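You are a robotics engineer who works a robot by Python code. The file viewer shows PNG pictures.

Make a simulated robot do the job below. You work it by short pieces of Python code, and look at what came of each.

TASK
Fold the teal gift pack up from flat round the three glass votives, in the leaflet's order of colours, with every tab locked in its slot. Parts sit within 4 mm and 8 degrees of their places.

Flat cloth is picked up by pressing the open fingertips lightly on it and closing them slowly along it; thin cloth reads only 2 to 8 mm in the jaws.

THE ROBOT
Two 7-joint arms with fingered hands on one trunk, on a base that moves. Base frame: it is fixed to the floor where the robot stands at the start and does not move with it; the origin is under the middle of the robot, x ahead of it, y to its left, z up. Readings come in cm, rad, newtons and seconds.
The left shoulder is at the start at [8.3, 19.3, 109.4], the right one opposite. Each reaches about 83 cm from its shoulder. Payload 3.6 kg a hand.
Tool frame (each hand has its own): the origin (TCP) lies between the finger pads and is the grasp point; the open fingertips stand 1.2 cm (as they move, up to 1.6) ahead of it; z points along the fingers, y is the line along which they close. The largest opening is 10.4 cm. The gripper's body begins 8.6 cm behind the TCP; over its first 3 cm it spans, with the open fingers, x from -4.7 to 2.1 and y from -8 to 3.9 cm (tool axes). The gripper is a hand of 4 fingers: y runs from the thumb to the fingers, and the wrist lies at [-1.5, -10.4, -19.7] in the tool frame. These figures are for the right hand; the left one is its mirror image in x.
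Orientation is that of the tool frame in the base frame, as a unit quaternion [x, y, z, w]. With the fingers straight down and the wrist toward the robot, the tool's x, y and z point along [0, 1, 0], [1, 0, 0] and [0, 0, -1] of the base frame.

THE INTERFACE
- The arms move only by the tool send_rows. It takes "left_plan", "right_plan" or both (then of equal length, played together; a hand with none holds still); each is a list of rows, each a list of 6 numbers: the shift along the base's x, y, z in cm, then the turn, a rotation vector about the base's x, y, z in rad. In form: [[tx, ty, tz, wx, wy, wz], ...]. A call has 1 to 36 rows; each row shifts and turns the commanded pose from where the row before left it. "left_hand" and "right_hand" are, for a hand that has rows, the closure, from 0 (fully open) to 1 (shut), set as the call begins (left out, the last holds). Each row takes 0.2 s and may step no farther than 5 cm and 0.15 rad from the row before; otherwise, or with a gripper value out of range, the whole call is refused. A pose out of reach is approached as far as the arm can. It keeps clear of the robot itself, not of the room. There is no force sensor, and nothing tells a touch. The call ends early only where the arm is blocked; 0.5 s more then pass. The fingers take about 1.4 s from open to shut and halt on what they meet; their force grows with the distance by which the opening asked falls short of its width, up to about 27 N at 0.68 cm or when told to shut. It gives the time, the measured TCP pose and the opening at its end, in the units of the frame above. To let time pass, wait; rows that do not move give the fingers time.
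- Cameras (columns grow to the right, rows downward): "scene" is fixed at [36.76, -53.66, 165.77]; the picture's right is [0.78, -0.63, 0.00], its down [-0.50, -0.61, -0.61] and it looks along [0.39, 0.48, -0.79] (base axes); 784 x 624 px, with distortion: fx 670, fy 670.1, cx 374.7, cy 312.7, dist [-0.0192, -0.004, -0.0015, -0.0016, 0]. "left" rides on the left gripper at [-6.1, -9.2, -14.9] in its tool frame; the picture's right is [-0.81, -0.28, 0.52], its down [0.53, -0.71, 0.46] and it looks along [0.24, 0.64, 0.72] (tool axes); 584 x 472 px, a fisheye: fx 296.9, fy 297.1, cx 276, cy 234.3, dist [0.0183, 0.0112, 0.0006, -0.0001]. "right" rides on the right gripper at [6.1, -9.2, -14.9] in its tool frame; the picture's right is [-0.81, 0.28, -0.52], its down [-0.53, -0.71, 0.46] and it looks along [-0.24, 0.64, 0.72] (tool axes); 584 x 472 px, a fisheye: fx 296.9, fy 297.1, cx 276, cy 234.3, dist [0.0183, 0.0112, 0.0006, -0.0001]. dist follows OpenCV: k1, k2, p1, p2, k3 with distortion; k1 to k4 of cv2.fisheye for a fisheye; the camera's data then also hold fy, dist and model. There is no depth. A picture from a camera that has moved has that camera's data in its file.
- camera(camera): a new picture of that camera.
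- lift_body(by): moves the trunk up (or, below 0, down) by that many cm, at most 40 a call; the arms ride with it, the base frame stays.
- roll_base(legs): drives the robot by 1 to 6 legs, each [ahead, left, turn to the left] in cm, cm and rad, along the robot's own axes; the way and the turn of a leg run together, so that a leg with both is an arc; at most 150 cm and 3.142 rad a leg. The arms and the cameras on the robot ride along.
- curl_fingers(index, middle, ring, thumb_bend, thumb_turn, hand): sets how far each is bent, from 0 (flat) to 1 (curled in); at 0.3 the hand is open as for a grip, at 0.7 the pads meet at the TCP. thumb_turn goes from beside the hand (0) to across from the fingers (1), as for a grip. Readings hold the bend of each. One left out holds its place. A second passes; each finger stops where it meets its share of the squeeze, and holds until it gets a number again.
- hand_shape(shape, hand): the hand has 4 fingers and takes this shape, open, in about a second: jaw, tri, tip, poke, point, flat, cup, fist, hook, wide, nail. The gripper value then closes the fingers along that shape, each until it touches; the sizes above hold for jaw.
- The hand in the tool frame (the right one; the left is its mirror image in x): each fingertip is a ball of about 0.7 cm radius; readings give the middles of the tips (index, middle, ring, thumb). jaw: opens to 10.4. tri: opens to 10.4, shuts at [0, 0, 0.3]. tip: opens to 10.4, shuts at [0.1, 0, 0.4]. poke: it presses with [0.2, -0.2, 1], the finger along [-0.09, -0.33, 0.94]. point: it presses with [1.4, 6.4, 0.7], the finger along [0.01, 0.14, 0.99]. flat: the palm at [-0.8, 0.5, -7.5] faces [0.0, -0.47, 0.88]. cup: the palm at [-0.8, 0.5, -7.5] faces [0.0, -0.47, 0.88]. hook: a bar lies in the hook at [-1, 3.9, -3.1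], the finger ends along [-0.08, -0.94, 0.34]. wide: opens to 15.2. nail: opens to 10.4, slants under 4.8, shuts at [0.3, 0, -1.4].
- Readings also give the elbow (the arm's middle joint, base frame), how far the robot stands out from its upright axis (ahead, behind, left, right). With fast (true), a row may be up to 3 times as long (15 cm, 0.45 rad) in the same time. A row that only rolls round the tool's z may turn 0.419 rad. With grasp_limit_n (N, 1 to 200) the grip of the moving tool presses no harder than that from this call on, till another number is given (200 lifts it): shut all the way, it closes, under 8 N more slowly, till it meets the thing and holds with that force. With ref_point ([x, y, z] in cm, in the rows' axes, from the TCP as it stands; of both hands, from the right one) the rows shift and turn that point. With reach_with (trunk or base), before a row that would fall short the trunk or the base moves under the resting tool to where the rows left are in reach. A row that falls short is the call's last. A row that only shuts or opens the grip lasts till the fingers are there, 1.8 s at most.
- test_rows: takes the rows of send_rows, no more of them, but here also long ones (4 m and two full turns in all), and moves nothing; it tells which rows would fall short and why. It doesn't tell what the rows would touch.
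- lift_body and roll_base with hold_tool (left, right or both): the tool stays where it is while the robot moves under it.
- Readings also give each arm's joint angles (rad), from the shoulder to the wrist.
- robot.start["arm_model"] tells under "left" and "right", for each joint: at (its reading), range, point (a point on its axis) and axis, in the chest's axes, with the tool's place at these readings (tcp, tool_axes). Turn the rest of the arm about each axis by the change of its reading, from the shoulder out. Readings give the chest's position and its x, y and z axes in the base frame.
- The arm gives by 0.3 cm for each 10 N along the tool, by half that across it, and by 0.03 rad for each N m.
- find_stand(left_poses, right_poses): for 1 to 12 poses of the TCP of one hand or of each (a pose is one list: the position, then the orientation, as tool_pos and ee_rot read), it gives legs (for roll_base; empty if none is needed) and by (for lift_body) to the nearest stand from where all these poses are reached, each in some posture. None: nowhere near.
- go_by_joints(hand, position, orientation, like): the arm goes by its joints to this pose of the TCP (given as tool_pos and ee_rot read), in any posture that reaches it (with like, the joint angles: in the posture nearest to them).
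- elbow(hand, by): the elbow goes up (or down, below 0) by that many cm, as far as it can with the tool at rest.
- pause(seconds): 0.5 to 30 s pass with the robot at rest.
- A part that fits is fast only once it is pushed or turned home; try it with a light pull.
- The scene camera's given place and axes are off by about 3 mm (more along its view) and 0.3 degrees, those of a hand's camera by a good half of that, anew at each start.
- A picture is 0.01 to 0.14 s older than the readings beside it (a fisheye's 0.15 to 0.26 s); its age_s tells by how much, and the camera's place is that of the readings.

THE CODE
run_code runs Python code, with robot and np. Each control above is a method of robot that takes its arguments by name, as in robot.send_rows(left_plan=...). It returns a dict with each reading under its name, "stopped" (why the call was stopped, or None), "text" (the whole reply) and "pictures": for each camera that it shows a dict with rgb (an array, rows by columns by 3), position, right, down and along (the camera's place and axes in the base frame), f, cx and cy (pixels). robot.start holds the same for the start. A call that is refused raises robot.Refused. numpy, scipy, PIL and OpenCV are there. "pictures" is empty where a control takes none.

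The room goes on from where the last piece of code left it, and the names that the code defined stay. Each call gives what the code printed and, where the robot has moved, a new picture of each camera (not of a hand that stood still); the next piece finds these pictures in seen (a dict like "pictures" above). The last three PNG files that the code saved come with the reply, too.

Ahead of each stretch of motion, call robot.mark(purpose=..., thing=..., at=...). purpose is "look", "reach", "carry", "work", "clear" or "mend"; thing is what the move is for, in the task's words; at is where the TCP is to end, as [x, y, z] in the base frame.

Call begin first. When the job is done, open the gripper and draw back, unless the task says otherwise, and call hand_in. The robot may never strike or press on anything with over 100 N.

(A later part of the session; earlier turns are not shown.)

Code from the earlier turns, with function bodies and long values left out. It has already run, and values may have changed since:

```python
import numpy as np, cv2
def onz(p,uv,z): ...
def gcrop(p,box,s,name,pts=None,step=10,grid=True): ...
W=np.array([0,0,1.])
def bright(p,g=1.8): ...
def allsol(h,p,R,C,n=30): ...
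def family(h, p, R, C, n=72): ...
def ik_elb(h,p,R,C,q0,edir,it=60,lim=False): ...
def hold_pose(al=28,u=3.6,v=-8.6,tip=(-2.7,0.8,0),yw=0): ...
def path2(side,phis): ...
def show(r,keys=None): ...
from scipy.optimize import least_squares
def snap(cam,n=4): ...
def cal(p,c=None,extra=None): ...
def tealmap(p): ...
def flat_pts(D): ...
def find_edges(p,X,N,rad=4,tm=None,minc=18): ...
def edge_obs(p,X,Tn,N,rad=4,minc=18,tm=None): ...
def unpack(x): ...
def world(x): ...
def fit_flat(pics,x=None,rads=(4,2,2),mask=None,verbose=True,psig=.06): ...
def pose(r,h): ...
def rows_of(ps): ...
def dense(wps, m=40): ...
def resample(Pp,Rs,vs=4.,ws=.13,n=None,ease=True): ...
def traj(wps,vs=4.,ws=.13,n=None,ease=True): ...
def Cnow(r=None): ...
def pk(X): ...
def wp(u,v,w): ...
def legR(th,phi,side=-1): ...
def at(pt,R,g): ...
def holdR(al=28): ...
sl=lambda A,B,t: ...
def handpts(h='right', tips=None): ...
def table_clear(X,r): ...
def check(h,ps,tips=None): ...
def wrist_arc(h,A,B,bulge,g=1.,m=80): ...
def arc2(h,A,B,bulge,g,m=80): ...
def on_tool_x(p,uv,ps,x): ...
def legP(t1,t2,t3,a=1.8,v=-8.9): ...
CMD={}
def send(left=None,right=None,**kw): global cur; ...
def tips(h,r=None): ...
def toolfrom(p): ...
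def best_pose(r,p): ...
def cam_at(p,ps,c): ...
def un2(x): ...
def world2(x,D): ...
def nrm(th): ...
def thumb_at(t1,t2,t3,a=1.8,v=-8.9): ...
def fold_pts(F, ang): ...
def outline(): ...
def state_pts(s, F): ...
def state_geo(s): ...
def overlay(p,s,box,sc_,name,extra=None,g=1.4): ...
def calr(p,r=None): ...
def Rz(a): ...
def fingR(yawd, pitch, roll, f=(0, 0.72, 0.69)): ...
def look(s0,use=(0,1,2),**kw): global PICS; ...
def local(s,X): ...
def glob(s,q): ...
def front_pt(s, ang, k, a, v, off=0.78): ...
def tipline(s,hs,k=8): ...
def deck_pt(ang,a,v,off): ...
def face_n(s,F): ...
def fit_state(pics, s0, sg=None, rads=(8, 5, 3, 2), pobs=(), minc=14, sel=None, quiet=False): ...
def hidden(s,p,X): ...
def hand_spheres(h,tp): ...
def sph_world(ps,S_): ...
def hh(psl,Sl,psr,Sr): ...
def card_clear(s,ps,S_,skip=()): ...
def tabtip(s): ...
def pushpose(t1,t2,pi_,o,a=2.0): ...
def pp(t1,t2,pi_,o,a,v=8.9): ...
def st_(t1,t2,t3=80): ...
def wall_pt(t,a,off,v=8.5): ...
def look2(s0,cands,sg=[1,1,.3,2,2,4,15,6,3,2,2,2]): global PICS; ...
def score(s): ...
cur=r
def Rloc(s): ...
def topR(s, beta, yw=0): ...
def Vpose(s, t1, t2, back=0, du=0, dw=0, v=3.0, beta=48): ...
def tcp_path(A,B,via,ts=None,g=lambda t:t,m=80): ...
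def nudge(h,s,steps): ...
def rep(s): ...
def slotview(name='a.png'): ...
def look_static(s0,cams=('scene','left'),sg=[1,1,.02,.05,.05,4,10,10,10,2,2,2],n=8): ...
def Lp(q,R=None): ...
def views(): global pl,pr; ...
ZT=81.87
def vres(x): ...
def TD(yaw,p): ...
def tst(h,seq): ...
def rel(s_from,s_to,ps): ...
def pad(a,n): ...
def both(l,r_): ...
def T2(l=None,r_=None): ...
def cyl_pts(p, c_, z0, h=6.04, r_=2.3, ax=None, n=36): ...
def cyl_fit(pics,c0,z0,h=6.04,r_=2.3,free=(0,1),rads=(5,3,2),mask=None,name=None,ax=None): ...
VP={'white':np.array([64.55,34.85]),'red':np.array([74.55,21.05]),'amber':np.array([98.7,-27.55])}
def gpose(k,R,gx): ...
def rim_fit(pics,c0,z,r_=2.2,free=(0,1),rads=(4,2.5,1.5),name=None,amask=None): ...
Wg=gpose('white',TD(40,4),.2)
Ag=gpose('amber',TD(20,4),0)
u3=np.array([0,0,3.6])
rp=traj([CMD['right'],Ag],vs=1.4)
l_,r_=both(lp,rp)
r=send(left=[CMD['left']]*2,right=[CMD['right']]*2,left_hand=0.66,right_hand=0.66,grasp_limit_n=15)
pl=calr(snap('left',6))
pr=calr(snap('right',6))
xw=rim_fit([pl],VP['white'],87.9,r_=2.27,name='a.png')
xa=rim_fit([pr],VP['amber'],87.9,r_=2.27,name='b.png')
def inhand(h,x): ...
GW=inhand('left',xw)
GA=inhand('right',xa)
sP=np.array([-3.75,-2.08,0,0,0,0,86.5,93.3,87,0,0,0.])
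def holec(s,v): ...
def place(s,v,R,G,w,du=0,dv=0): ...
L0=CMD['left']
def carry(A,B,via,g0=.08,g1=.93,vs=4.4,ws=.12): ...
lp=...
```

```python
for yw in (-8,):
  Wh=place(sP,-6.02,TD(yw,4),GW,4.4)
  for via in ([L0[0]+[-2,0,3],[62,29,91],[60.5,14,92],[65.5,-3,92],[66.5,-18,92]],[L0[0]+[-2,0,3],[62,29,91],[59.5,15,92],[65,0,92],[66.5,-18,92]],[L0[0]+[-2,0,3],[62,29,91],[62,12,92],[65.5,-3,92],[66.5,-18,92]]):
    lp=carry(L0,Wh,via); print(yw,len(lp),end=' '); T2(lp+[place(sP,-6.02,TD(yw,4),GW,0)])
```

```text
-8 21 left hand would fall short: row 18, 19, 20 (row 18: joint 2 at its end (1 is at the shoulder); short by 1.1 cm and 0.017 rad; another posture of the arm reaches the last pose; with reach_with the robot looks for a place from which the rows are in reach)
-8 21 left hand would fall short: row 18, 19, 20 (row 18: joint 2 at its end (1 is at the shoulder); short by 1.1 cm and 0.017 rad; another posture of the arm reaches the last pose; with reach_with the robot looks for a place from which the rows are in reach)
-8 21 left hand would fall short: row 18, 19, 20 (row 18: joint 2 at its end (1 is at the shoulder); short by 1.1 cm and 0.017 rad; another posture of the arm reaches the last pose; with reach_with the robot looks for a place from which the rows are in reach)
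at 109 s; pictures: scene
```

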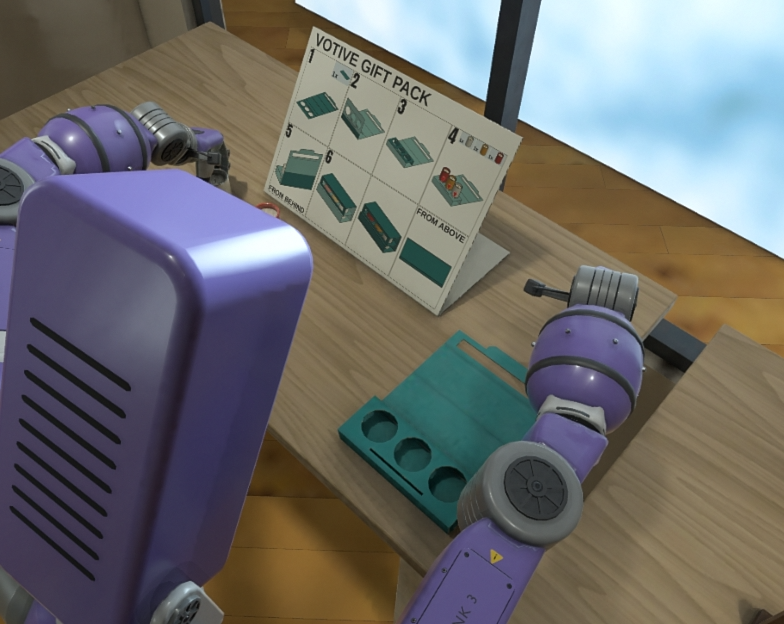

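```python
Wh=place(sP,-6.02,TD(-8,4),GW,4.4); We=place(sP,-6.02,TD(-8,4),GW,0)
res_=[]
import itertools
for (x1,y1,z1),yw1,p1 in itertools.product([(62,33,89),(58,31,89),(60,26,89),(62,31,93),(57,24,90)],(40,15,60),(4,16)):
    wps=[L0,(L0[0]+np.array([-2.5,-.2,2]),L0[1]),(np.array([x1,y1,z1],float),TD(yw1,p1)),(np.array([62.5,12,91.]),TD(22,4+(p1-4)*.6)),(np.array([66,-6,92.]),TD(5,4)),Wh]
    lp=traj(wps,vs=4.4,ws=.13)
    t=robot.test_rows(left_plan=rows_of(lp+[We]))['text'].split('\n')[0]
    print((x1,y1,z1),yw1,p1,len(lp),t[:100])
```

```text
(62, 33, 89) 40 4 21 left hand would fall short: row 18, 19, 20 (row 18: joint 2 at its end (1 is at the shoulder); short
(62, 33, 89) 40 16 21 left hand would fall short: row 18, 19, 20 (row 18: joint 2 at its end (1 is at the shoulder); short
(62, 33, 89) 15 4 22 left hand would fall short: row 19, 20, 21 (row 19: joint 2 at its end (1 is at the shoulder); short
(62, 33, 89) 15 16 23 left hand would fall short: row 20, 21, 22 (row 20: joint 2 at its end (1 is at the shoulder); short
(62, 33, 89) 60 4 23 left hand would fall short: row 20, 21, 22 (row 20: joint 2 at its end (1 is at the shoulder); short
(62, 33, 89) 60 16 23 left hand would fall short: row 20, 21, 22 (row 20: joint 2 at its end (1 is at the shoulder); short
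(58, 31, 89) 40 4 22 left hand would fall short: row 19, 20, 21 (row 19: joint 2 at its end (1 is at the shoulder); short
(58, 31, 89) 40 16 22 left hand would fall short: row 19, 20, 21 (row 19: joint 2 at its end (1 is at the shoulder); short
(58, 31, 89) 15 4 22 left hand would fall short: row 19, 20, 21 (row 19: joint 2 at its end (1 is at the shoulder); short
(58, 31, 89) 15 16 22 left hand would fall short: row 19, 20, 21 (row 19: joint 2 at its end (1 is at the shoulder); short
(58, 31, 89) 60 4 23 left hand would fall short: row 20, 21, 22 (row 20: joint 2 at its end (1 is at the shoulder); short
(58, 31, 89) 60 16 23 left hand would fall short: row 20, 21, 22 (row 20: joint 2 at its end (1 is at the shoulder); short
(60, 26, 89) 40 4 21 left hand would fall short: row 18, 19, 20 (row 18: joint 2 at its end (1 is at the shoulder); short
(60, 26, 89) 40 16 21 left hand would fall short: row 18, 19, 20 (row 18: joint 2 at its end (1 is at the shoulder); short
(60, 26, 89) 15 4 21 every row is in reach
(60, 26, 89) 15 16 21 every row is in reach
(60, 26, 89) 60 4 22 left hand would fall short: row 19, 20, 21 (row 19: joint 2 at its end (1 is at the shoulder); short
(60, 26, 89) 60 16 23 left hand would fall short: row 20, 21, 22 (row 20: joint 2 at its end (1 is at the shoulder); short
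(62, 31, 93) 40 4 21 left hand would fall short: row 18, 19, 20 (row 18: joint 2 at its end (1 is at the shoulder); short
(62, 31, 93) 40 16 21 left hand would fall short: row 18, 19, 20 (row 18: joint 2 at its end (1 is at the shoulder); short
(62, 31, 93) 15 4 22 every row is in reach
(62, 31, 93) 15 16 22 every row is in reach
(62, 31, 93) 60 4 22 every row is in reach
(62, 31, 93) 60 16 23 every row is in reach
(57, 24, 90) 40 4 21 left hand would fall short: row 18, 19, 20 (row 18: joint 2 at its end (1 is at the shoulder); short
(57, 24, 90) 40 16 21 every row is in reach
(57, 24, 90) 15 4 21 every row is in reach
(57, 24, 90) 15 16 21 every row is in reach
(57, 24, 90) 60 4 23 left hand would fall short: row 20, 21, 22 (row 20: joint 2 at its end (1 is at the shoulder); short
(57, 24, 90) 60 16 23 left hand would fall short: row 20, 21, 22 (row 20: joint 2 at its end (1 is at the shoulder); short
at 109 s; pictures: scene
```

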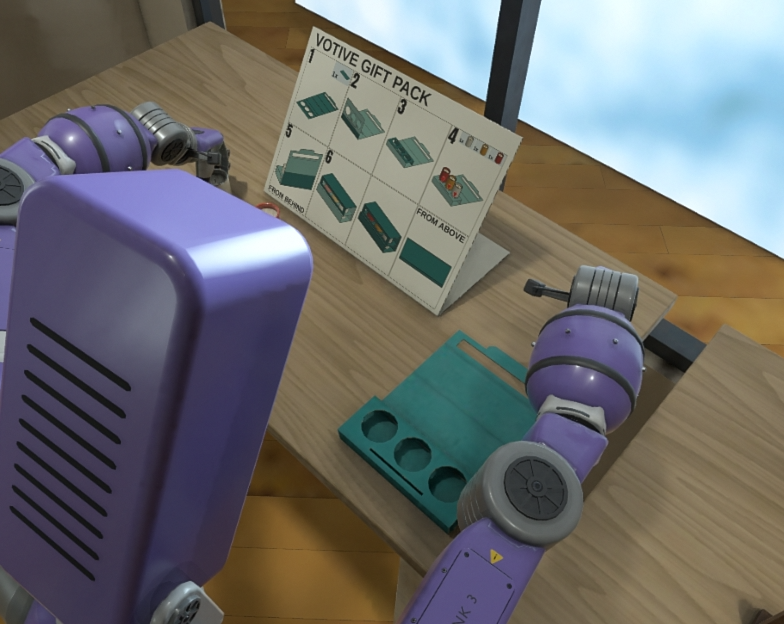

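```python
Wh=place(sP,-6.02,TD(-20,4),GW,4.3); We=place(sP,-6.02,TD(-20,4),GW,0)
ok=None
for (x1,y1,z1),yw1,p1 in [((59.5,26,90.5),15,5),((60,26,89),15,4),((62,31,93),15,4)]:
    wps=[L0,(L0[0]+np.array([-2.5,-.2,2.2]),L0[1]),(np.array([x1,y1,z1],float),TD(yw1,p1)),(np.array([62.5,12,91.3]),TD(14,4)),(np.array([66,-6,92.]),TD(0,4)),Wh]
    lp=traj(wps,vs=4.2,ws=.12)
    t=robot.test_rows(left_plan=rows_of(lp+[We]))['text'].split('\n')[0]; print(len(lp),t[:120])
    if t.startswith('every'): ok=lp; break
robot.mark(purpose='carry',thing='white votive to the right hole',at=list(map(float,Wh[0])))
r=send(left=ok)
pl=calr(snap('left',8)); ps=calr(snap('scene',6))
gcrop(bright(pl,1.5),(200,200,420,420),4.5,'a.png',step=20)
```

```text
22 left hand would fall short: row 20, 21 (row 20: joint 2 at its end (1 is at the shoulder); short by 2.2 cm and 0.035 rad
22 left hand would fall short: row 20, 21 (row 20: joint 2 at its end (1 is at the shoulder); short by 2.0 cm and 0.017 rad
23 every row is in reach
left pk [-0.03 -8.16  9.26] err [-0.03  0.13 -0.05] [0.004 0.    0.002] q [ 1.6   0.31 -1.    2.23  0.64 -1.81  0.93] w 3.86
right pk [33.41 -6.67  4.81] err [0.18 0.07 0.01] [-0.002  0.002 -0.005] q [ 2.06 -0.03 -1.42  0.36 -1.89  0.84 -2.92] w 3.88
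stopped None t 114.8
at 115 s; pictures: scene, left, a.png
```

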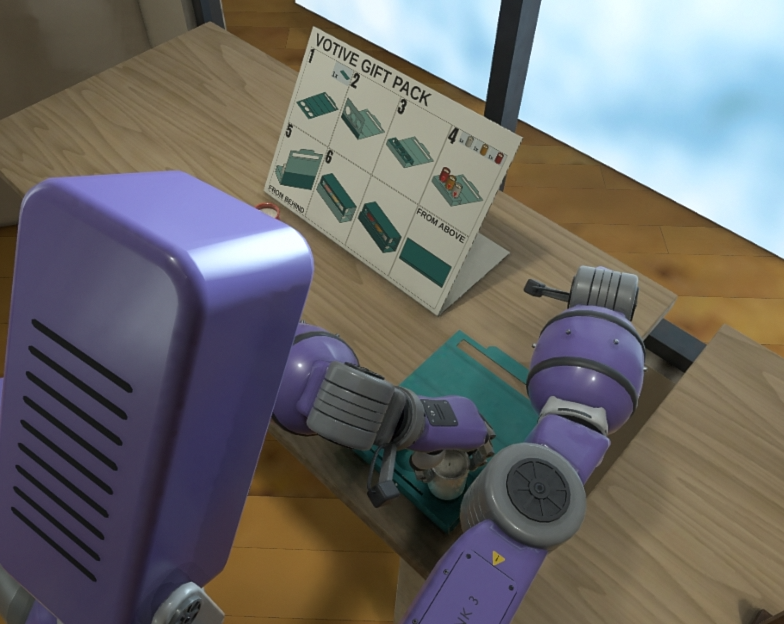

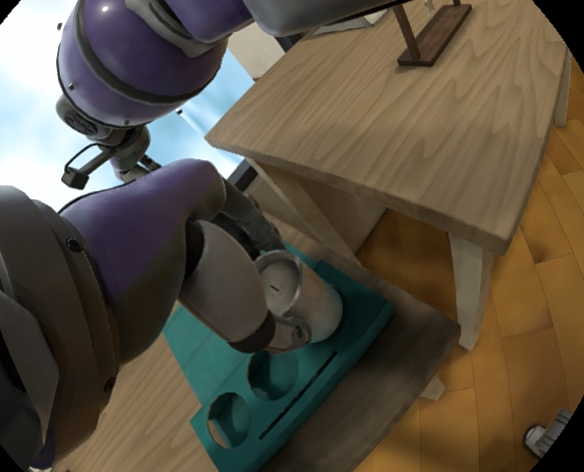

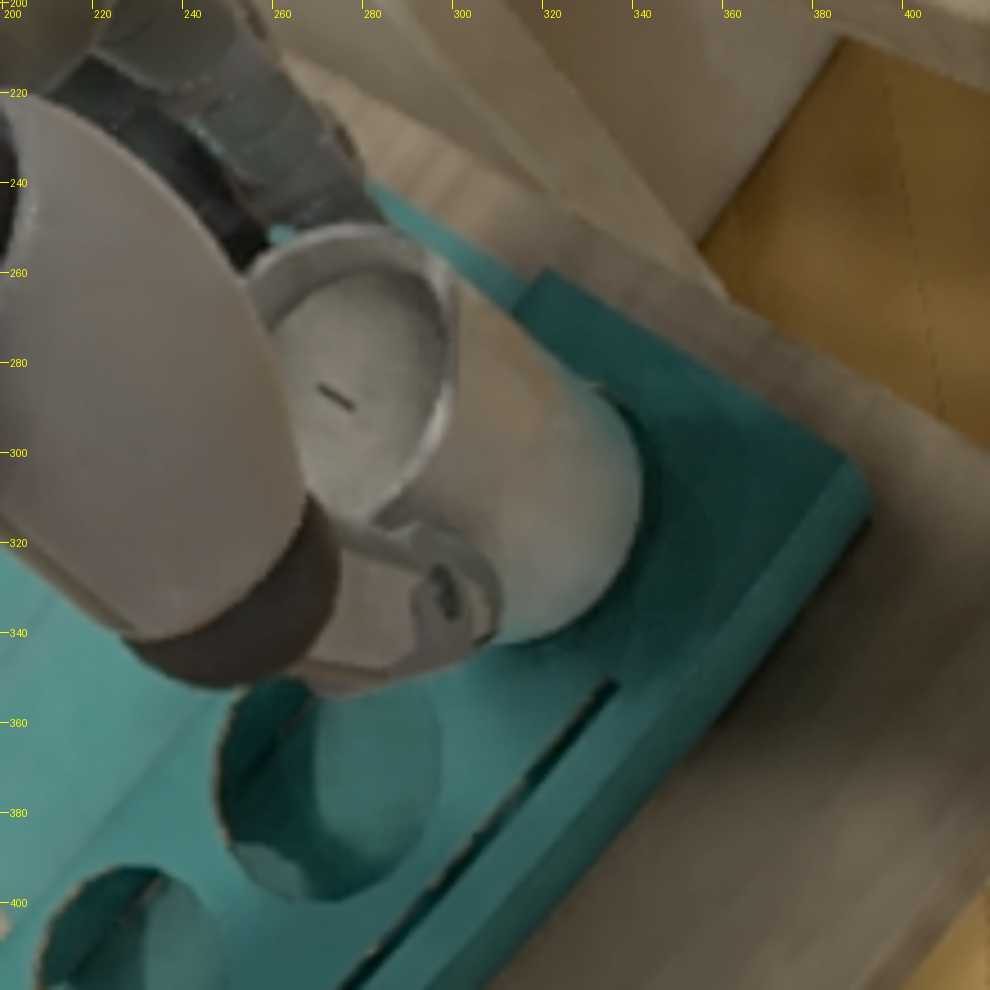

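```python
sL=fit_state([pl],sP,sg=[1,1,.03,.1,.1,4,2,2,.1,1,1,1],minc=8)
def circ(c_,r_,n=48): a=np.linspace(0,2*np.pi,n,endpoint=False); return c_+r_*np.c_[np.cos(a),np.sin(a),0*a]
def fitcirc(p,uv,z,r_,c0):
    X=np.array([np.ravel(onz(p,np.array(q,float),z)) for q in uv])
    so=least_squares(lambda c_:np.linalg.norm(X[:,:2]-c_,axis=1)-r_,c0[:2]); return np.r_[so.x,z],so.fun.round(2)
p,R=pose(cur,'left'); b=p+R@GW[0]; print('foot by grip',local(sL,b).round(2),'hole',holec(sL,-6.02).round(2))
Z=lambda pts,o,k:[(o[0]+x/k-.5,o[1]+y/k-.5) for x,y in pts]
foot=Z([(625,425),(641,470),(640,520),(620,575),(585,615),(545,637),(505,644)],(200,200),4.5)
rim=Z([(250,268),(300,240),(360,230),(410,245),(442,285),(452,340),(446,400),(425,450),(390,492),(355,512)],(200,200),4.5)
for r_ in (2.25,2.3,2.35):
    c1,e1=fitcirc(pl,foot,b[2],r_,b); print(r_,local(sL,c1).round(2),e1)
c2,e2=fitcirc(pl,rim,b[2]+6.03,2.26,b); print(local(sL,c2).round(2),e2)
hc=glob(sL,holec(sL,-6.02))
gcrop(bright(pl,1.6),(200,200,420,420),4.5,'a.png',step=20,pts=np.r_[circ(hc,2.49),circ(c2,2.26),circ(np.r_[c2[:2],b[2]],2.3),circ(glob(sL,holec(sL,0)),2.49)])
```

```text
[107] med 0.12 pos [-3.59 -2.03  0.08] rot [ 0.  -0.  -0.3] H [86.4 93.1 87.   0.1 -0.1 -0. ]
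foot by grip [ 3.8  -5.9   4.17] hole [ 3.95 -6.02  3.24]
2.25 [ 3.48 -5.87  4.17] [ 0.06 -0.01 -0.04 -0.01  0.01  0.02  0.02]
2.3 [ 3.55 -5.86  4.17] [ 0.04 -0.01 -0.03  0.    0.02  0.01 -0.  ]
2.35 [ 3.61 -5.85  4.17] [ 0.02 -0.02 -0.02  0.01  0.02  0.01 -0.02]
[ 3.72 -5.76 10.2 ] [ 0.08  0.02 -0.01  0.01 -0.01 -0.04  0.02  0.06  0.06 -0.02]
at 115 s; pictures: a.png
```

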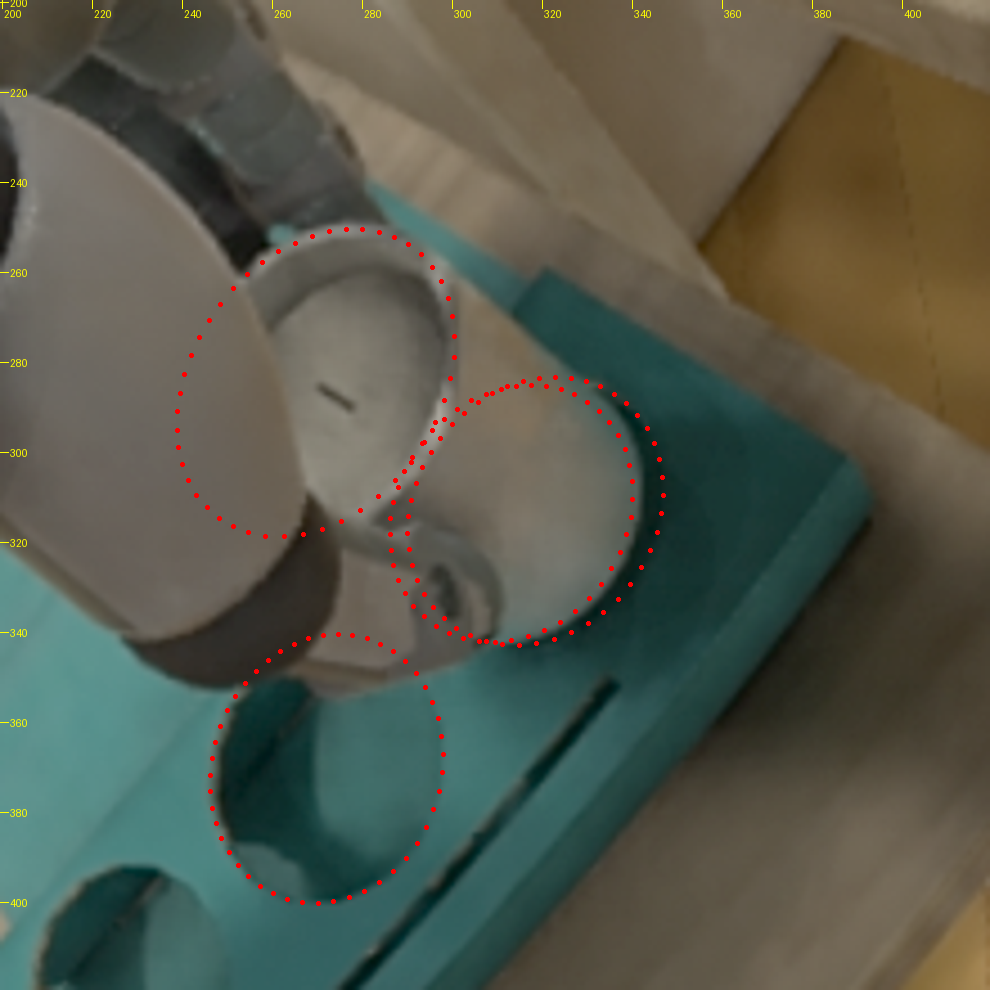

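```python
lp=nudge('left',sL,[(.2,-.1,-.3),(.32,-.17,-.6),(.32,-.17,-.7)])
robot.mark(purpose='carry',thing='white votive into the right hole',at=list(map(float,lp[-1][0]-np.array([0,0,3.5]))))
r=send(left=lp)
pl=calr(snap('left',8))
sL=fit_state([pl],sL,sg=[1,1,.03,.1,.1,4,2,2,.1,1,1,1],minc=8)
p,R=pose(cur,'left'); b=p+R@GW[0]
c1,e1=fitcirc(pl,foot,b[2],2.35,b); print(local(sL,c1).round(2),holec(sL,-6.02).round(2))
hc=glob(sL,holec(sL,-6.02))
gcrop(bright(pl,2.2),(270,255,370,365),8,'a.png',step=20)
gcrop(bright(pl,2.2),(270,255,370,365),8,'b.png',step=20,pts=np.r_[circ(hc,2.49)])
```

```text
left pk [ 0.31 -8.29  8.65] err [-0.01  0.17  0.04] [0.001 0.001 0.002] q [ 1.58  0.31 -1.01  2.22  0.63 -1.79  0.92] w 3.93
right pk [33.41 -6.67  4.8 ] err [0.18 0.07 0.  ] [-0.002  0.002 -0.005] q [ 2.06 -0.03 -1.42  0.36 -1.89  0.84 -2.92] w 3.88
stopped None t 115.9
[107] med 0.13 pos [-3.65 -1.9   0.07] rot [-0.  -0.  -0.3] H [86.8 93.1 87.   0.1 -0.3 -0.1]
[ 3.99 -6.19  3.56] [ 3.97 -6.02  3.21]
at 116 s; pictures: scene, left, a.png, b.png
```

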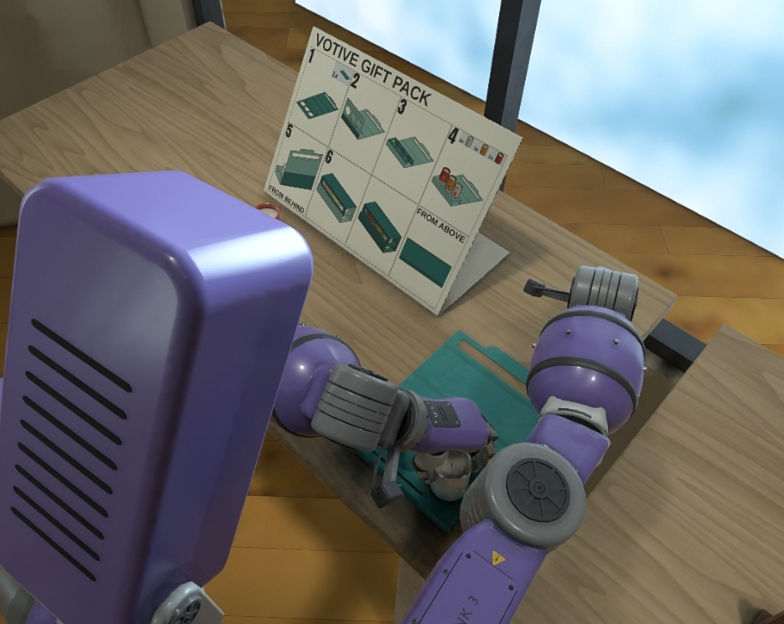

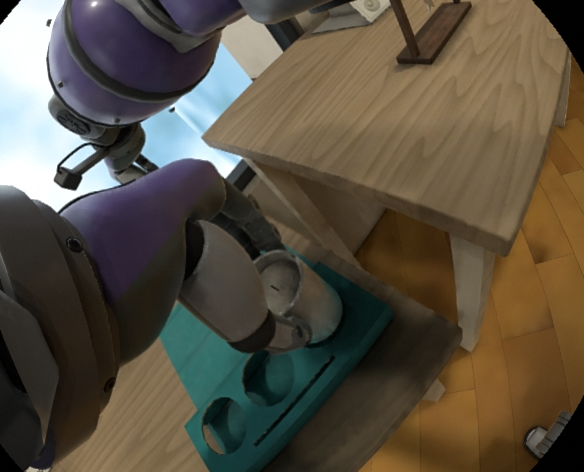

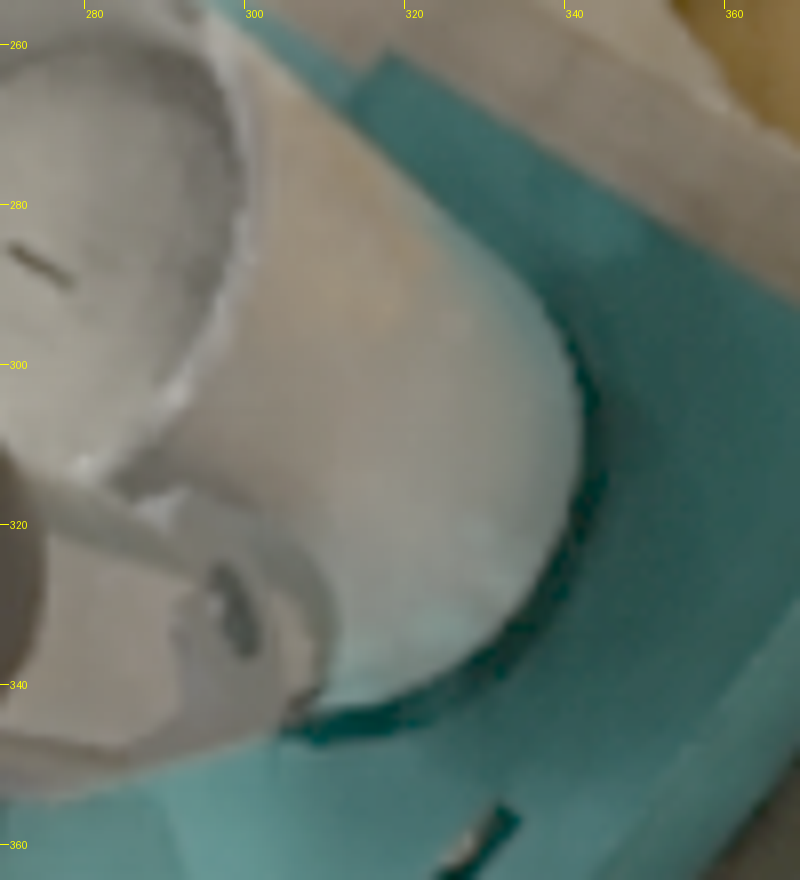

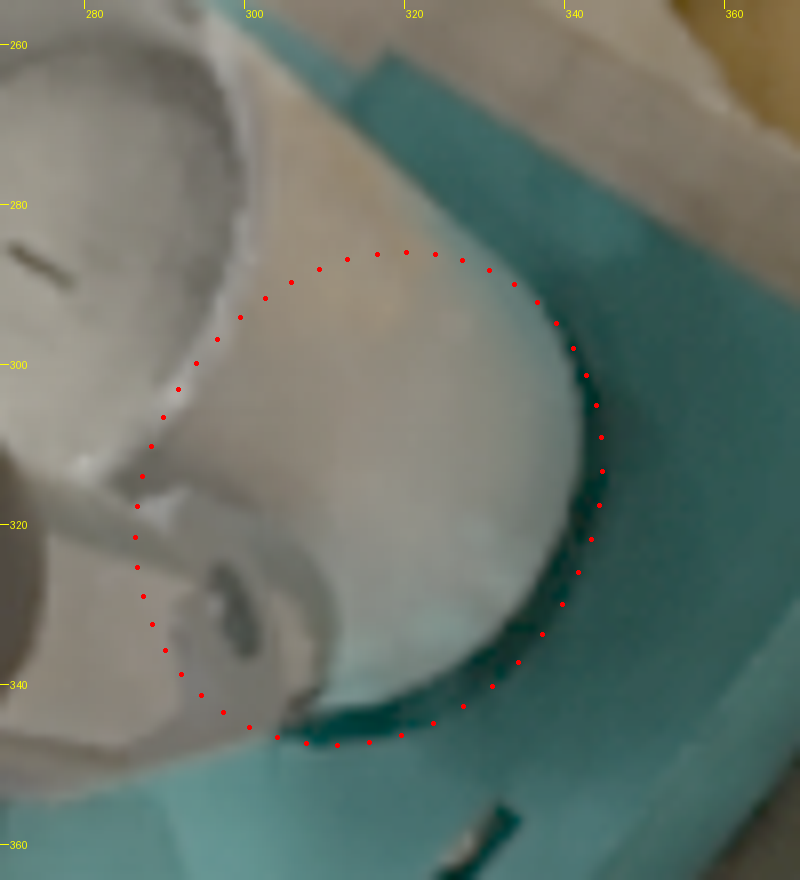

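```python
lp=nudge('left',sL,[(-.02,.13,-.1),(-.02,.14,-.45),(-.02,.14,-.9)])
r=send(left=lp)
pl=calr(snap('left',8))
sL=fit_state([pl],sL,sg=[1,1,.03,.1,.1,4,2,2,.1,1,1,1],minc=8)
p,R=pose(cur,'left'); b=p+R@GW[0]; print(local(sL,b).round(2))
gcrop(bright(pl,2.2),(250,235,370,365),7,'a.png',step=20)
```

```text
left pk [ 0.23 -8.21  7.67] err [-0.07  0.11 -0.04] [0.001 0.001 0.002] q [ 1.56  0.32 -1.03  2.22  0.6  -1.77  0.92] w 3.78
right pk [33.41 -6.67  4.8 ] err [0.18 0.07 0.  ] [-0.002  0.002 -0.005] q [ 2.06 -0.03 -1.42  0.36 -1.89  0.84 -2.92] w 3.88
stopped None t 117.0
[97] med 0.13 pos [-3.59 -1.96 -0.  ] rot [-0.1 -0.  -0.2] H [86.4 93.5 87.   0.1 -0.2 -0.1]
[ 4.04 -6.05  2.65]
at 117 s; pictures: scene, left, a.png
```

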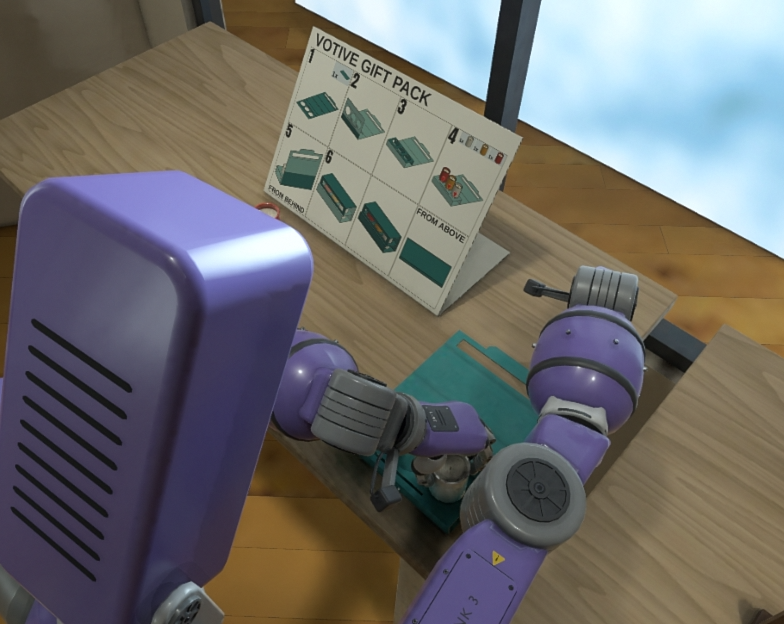

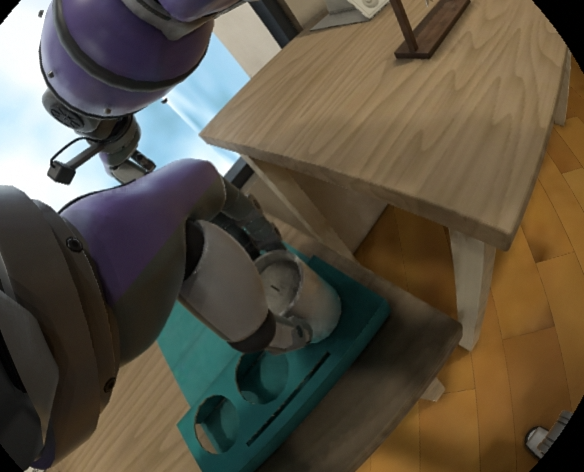

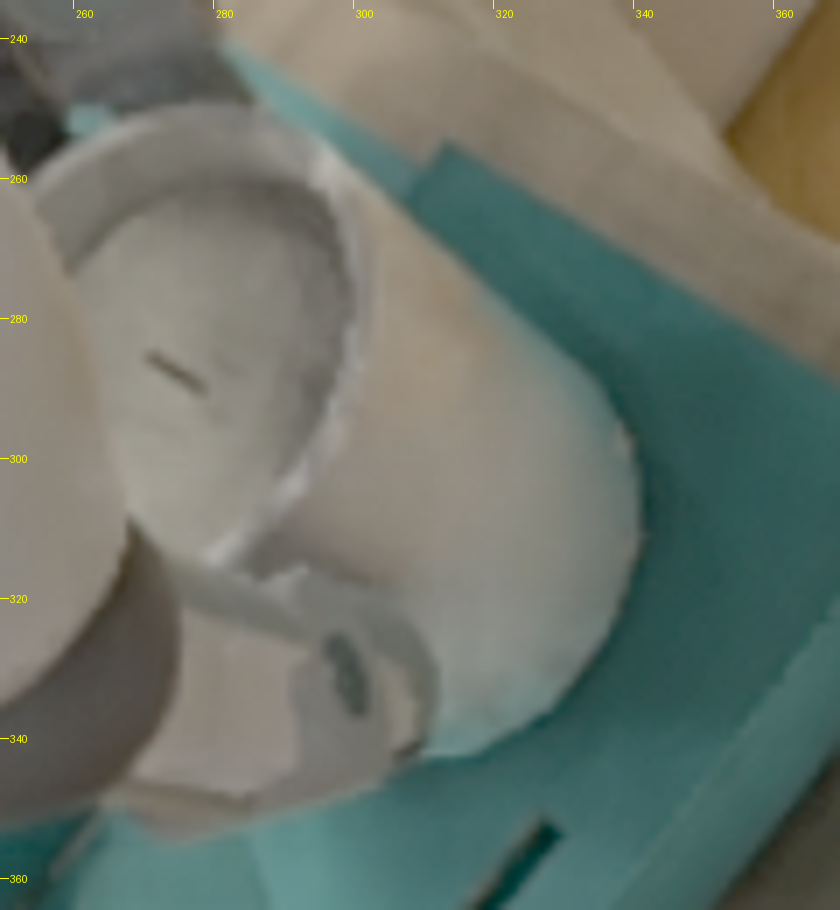

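```python
lp=nudge('left',sL,[(0,0,-.7),(0,0,-1.5),(0,0,-2.2),(0,0,-2.55),(0,0,-2.66)])
r=send(left=lp)
pl=calr(snap('left',4)); gcrop(bright(pl,2.),(220,215,390,385),5,'a.png',step=20)
sP=sL.copy(); sP[2:5]=0; sP[9:]=0
VP['red']=np.array([74.5,20.97]); Rg_=gpose('red',TD(32,4),.2); Rh=(Rg_[0]+np.array([0,0,5.]),Rg_[1])
L0=CMD['left']; P0=CMD['right']
lp=[L0,L0]+carry(L0,Rh,[L0[0]+[0,0.1,3],L0[0]+[.5,6,6.5],[70,0,94],[73,16,94]],g0=.1,vs=4.3)[1:]
Ah=place(sP,0,TD(20,4),GA,4.3)
rp=carry(P0,Ah,[P0[0]+[-1,0,3],P0[0]+[-8,0,6.5],[75,-27,93.5]],vs=3.3)
rp=[P0]*6+rp
l_,r_=both(lp,rp); print(len(l_)); T2(l_,r_)
T2(l_+[Rg_],r_+[place(sP,0,TD(20,4),GA,0)])
```

```text
left pk [ 0.32 -8.16  5.1 ] err [0.01 0.16 0.05] [0.003 0.002 0.002] q [ 1.51  0.35 -1.07  2.21  0.55 -1.71  0.91] w 3.74
right pk [33.42 -6.66  4.78] err [ 0.19  0.08 -0.02] [-0.001  0.001 -0.005] q [ 2.06 -0.03 -1.42  0.36 -1.89  0.84 -2.92] w 3.97
stopped None t 118.5
20
every row is in reach
every row is in reach
at 119 s; pictures: scene, left, a.png
```

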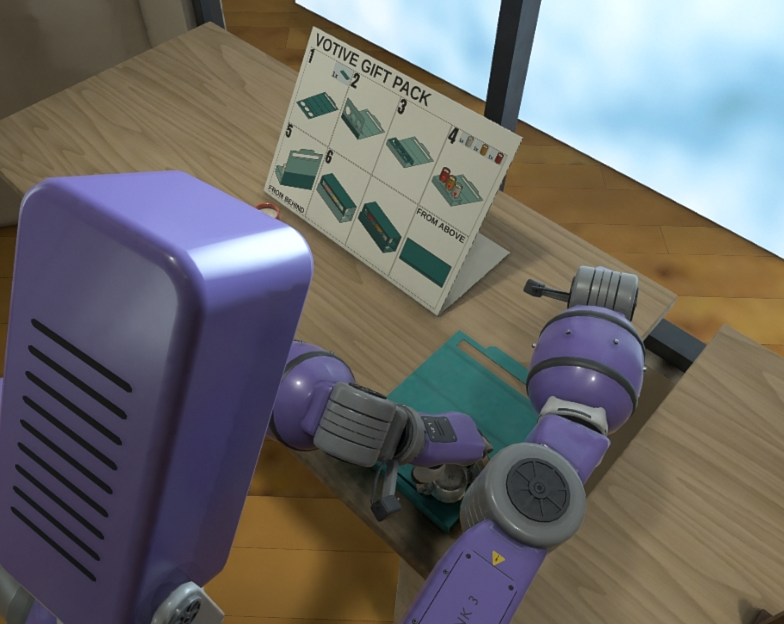

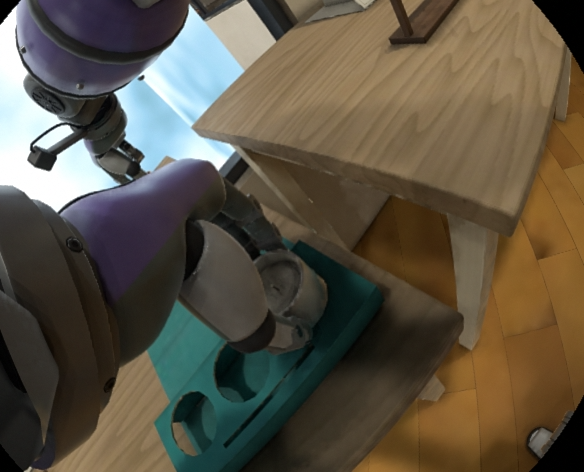

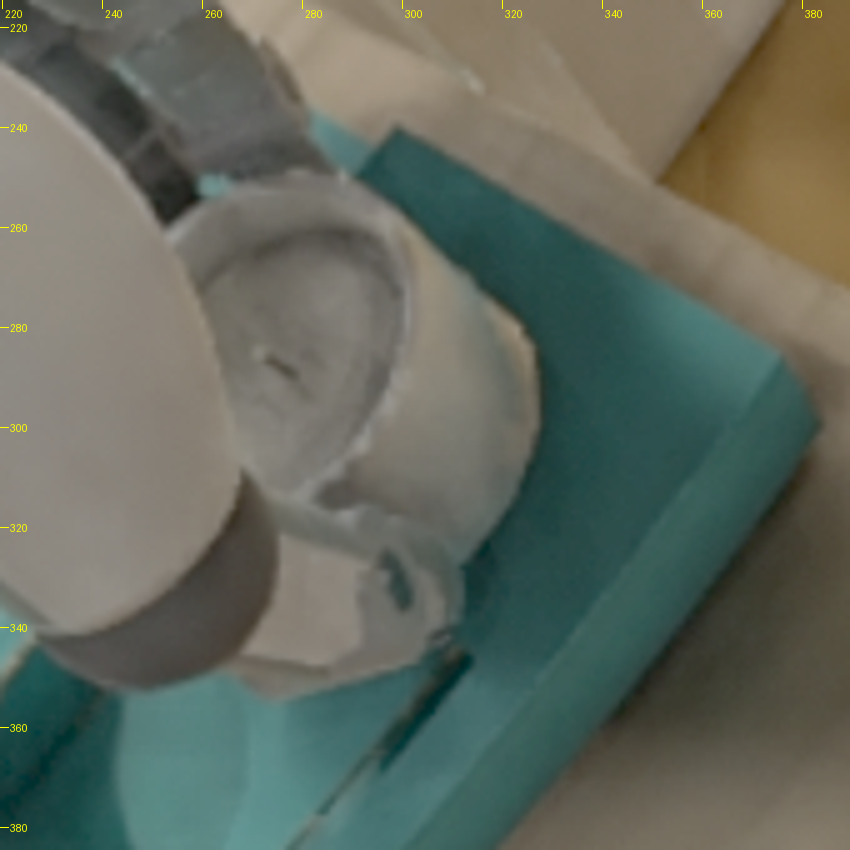

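```python
robot.mark(purpose='carry',thing='amber votive to the middle hole; left hand to the red votive',at=list(map(float,Ah[0])))
r=send(left=l_,right=r_,left_hand=0.32)
pl=calr(snap('left',6)); pr=calr(snap('right',8)); ps=calr(snap('scene',6))
xr=rim_fit([pl],VP['red'],87.9,r_=2.26,name='b.png')
gcrop(bright(pr,1.7),(150,200,370,420),4.5,'a.png',step=20)
```

```text
left pk [15.34 44.34  9.77] err [ 0.24  0.21 -0.03] [-0.     0.002 -0.001] q [ 1.44  1.11 -0.53  1.52  0.83 -1.34  0.59] w 7.12
right pk [ 0.32 -1.92  9.13] err [ 0.09  0.03 -0.14] [ 0.002  0.001 -0.002] q [ 2.16  0.48 -1.55  2.27 -2.26  1.58 -1.58] w 3.92
stopped None t 123.7
[74.45 21.04 87.9   2.26] [13] med 0.29
at 124 s; pictures: scene, right, left, b.png, a.png
```

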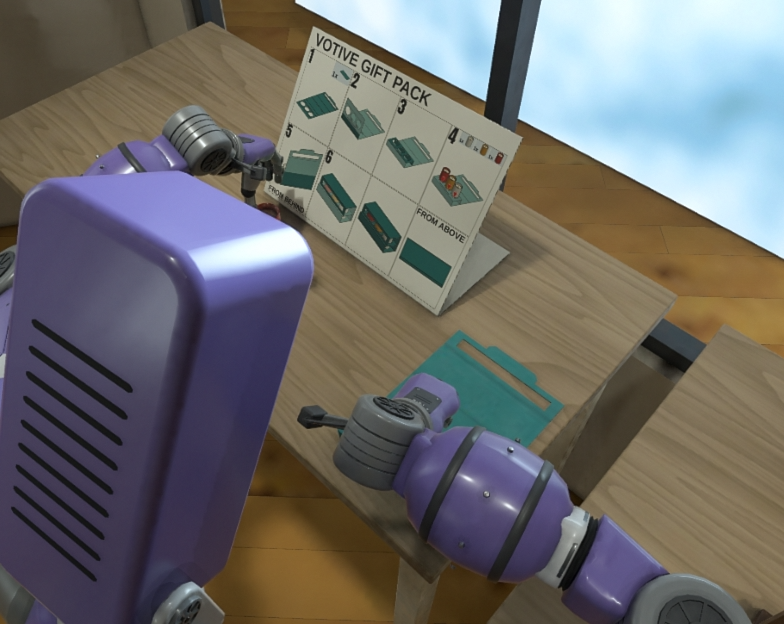

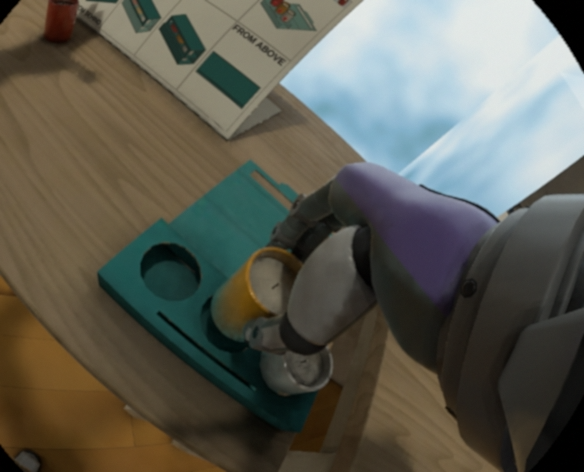

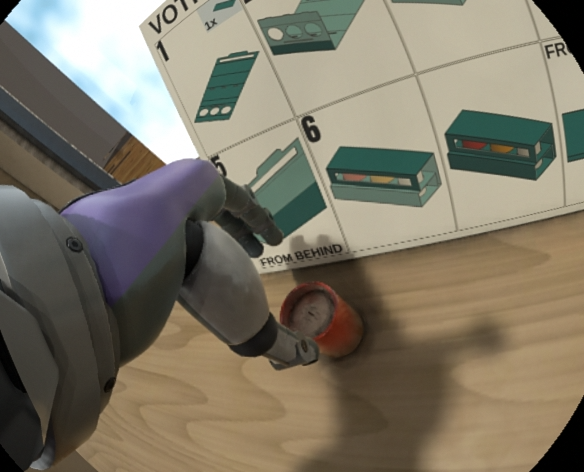

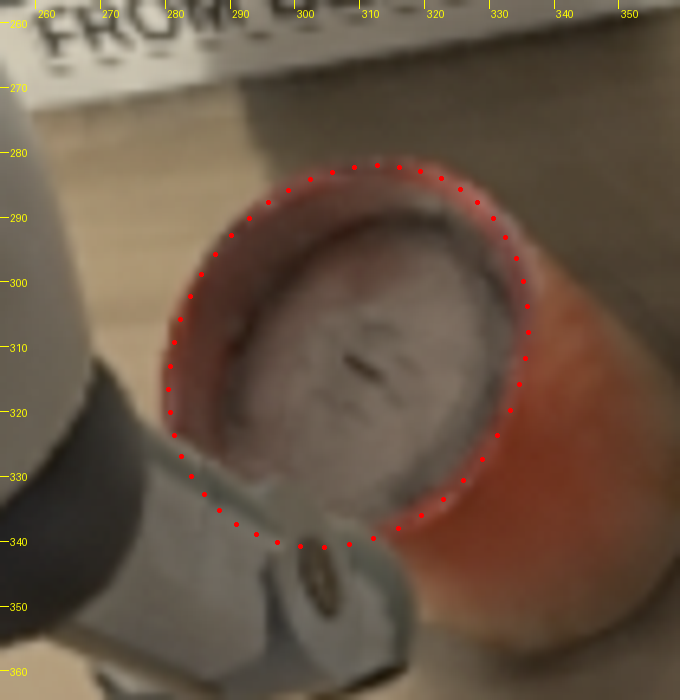

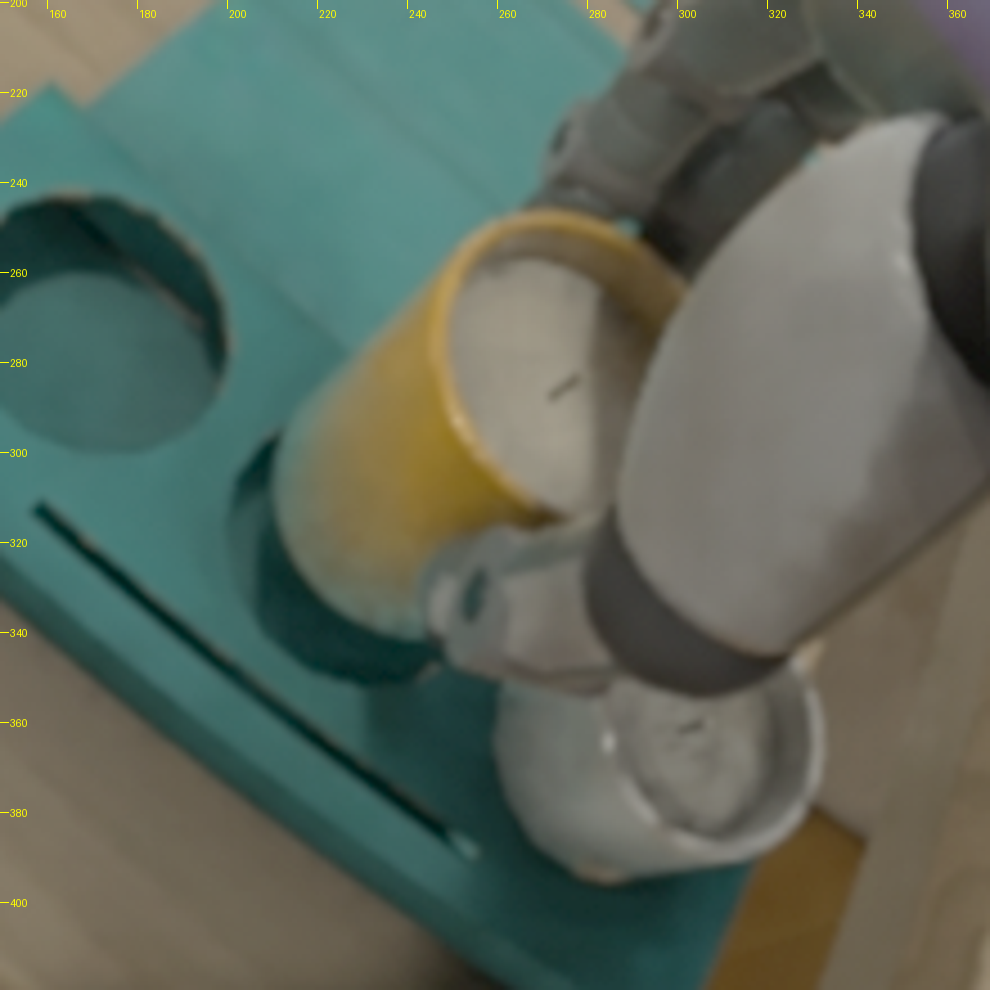

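```python
sR=fit_state([pr],sP,sg=[1,1,.03,.1,.1,4,2,2,.1,1,1,1],minc=8)
p,R=pose(cur,'right'); b=p+R@GA[0]; print('foot by grip',local(sR,b).round(2),'hole',holec(sR,0).round(2))
footA=Z([(283,430),(273,470),(276,520),(296,570),(335,612),(380,634),(420,640)],(150,200),4.5)
rimA=Z([(680,290),(640,248),(590,222),(540,217),(490,236),(455,280),(441,340),(452,410),(485,470),(535,512)],(150,200),4.5)
c1,e1=fitcirc(pr,footA,b[2],2.35,b); print(local(sR,c1).round(2),e1)
c2,e2=fitcirc(pr,rimA,b[2]+6.03,2.26,b); print(local(sR,c2).round(2),e2)
hc=glob(sR,holec(sR,0))
gcrop(bright(pr,1.7),(150,200,370,420),4.5,'a.png',step=20,pts=np.r_[circ(hc,2.49),circ(c2,2.26),circ(c1,2.35),circ(glob(sR,holec(sR,6.02)),2.49)])
```

```text
[112] med 0.1 pos [-4.04 -1.97 -0.17] rot [0.  0.  0.1] H [85.4 94.2 87.  -0.3 -0.1  0. ]
foot by grip [4.48 0.04 4.33] hole [3.89 0.   3.23]
[4.4  0.06 4.33] [ 0.03 -0.01 -0.02  0.01  0.01 -0.    0.01]
[ 4.31  0.16 10.36] [ 0.1   0.14  0.1   0.03 -0.04 -0.07 -0.02  0.08  0.15  0.14]
at 124 s; pictures: a.png
```

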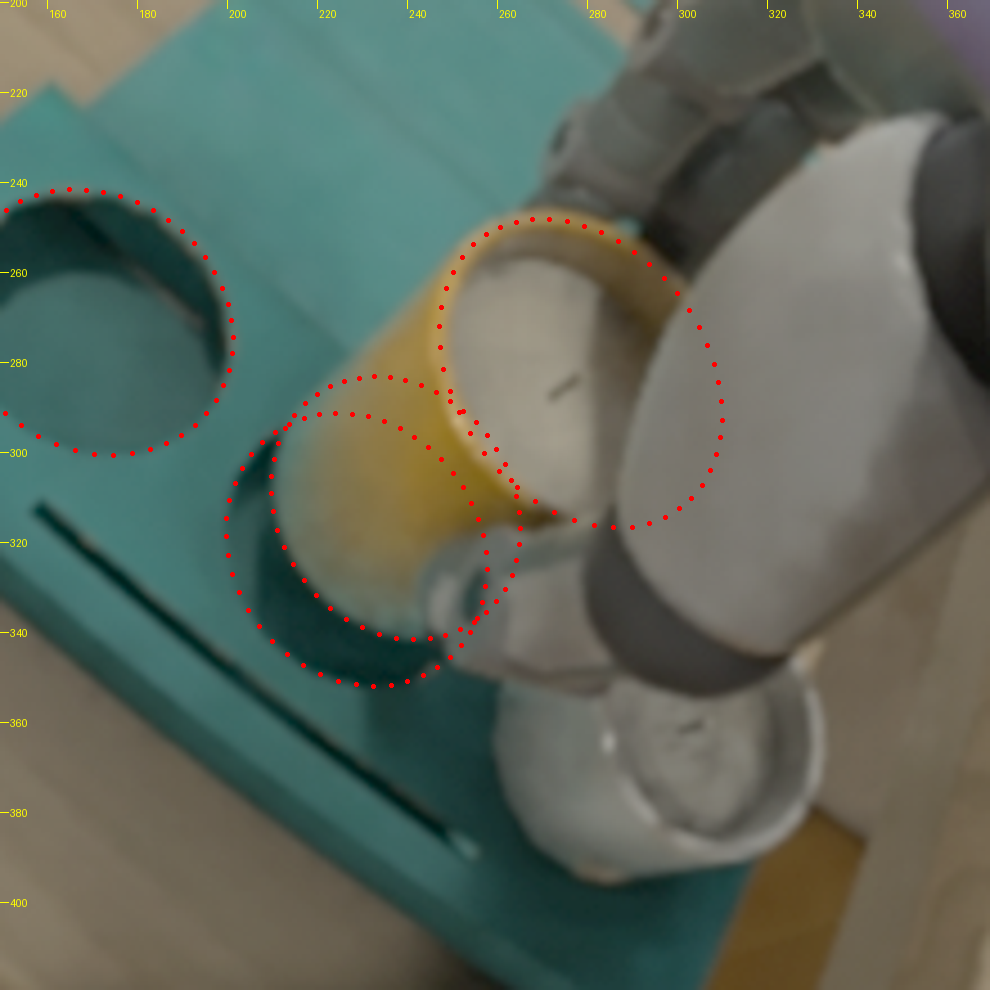

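```python
rp=nudge('right',sR,[(-.2,-.02,-.2),(-.38,-.04,-.5),(-.46,-.05,-.75),(-.46,-.05,-.8)])
VP['red']=np.array([74.4,20.9]); Rg_=gpose('red',TD(32,4),.2)
lp=traj([CMD['left'],Rg_],vs=1.4); l_,r_=both(lp,rp)
robot.mark(purpose='carry',thing='amber votive into the middle hole; left hand around the red votive',at=list(map(float,rp[-1][0]-np.array([0,0,3.5]))))
r=send(left=l_,right=r_)
pr=calr(snap('right',8)); pl=calr(snap('left',6))
sR=fit_state([pr],sR,sg=[1,1,.1,.1,.1,4,2,2,.1,1,1,1],minc=8)
p,R=pose(cur,'right'); b=p+R@GA[0]
c1,e1=fitcirc(pr,footA,b[2],2.35,b); print(local(sR,c1).round(2),holec(sR,0).round(2))
gcrop(bright(pr,2.),(190,260,300,370),8,'a.png',step=20,pts=circ(glob(sR,holec(sR,0)),2.49))
xr=rim_fit([pl],VP['red'],87.9,r_=2.26,name='b.png')
```

```text
left pk [15.   44.12  4.61] err [ 0.01  0.04 -0.19] [-0.     0.002 -0.001] q [ 1.31  1.12 -0.53  1.53  0.8  -1.22  0.65] w 7.12
right pk [-0.1  -2.12  8.37] err [ 0.13 -0.11 -0.1 ] [-0.001  0.001 -0.002] q [ 2.14  0.49 -1.57  2.29 -2.28  1.58 -1.57] w 3.88
stopped None t 125.3
[113] med 0.12 pos [-3.6  -2.11  0.06] rot [ 0.  -0.   0.1] H [84.7 94.4 87.   0.1 -0.1  0. ]
[ 3.64 -0.01  3.34] [ 3.85 -0.    3.26]
[74.48 21.06 87.9   2.26] [6] med 0.41
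at 125 s; pictures: scene, right, left, a.png, b.png
```

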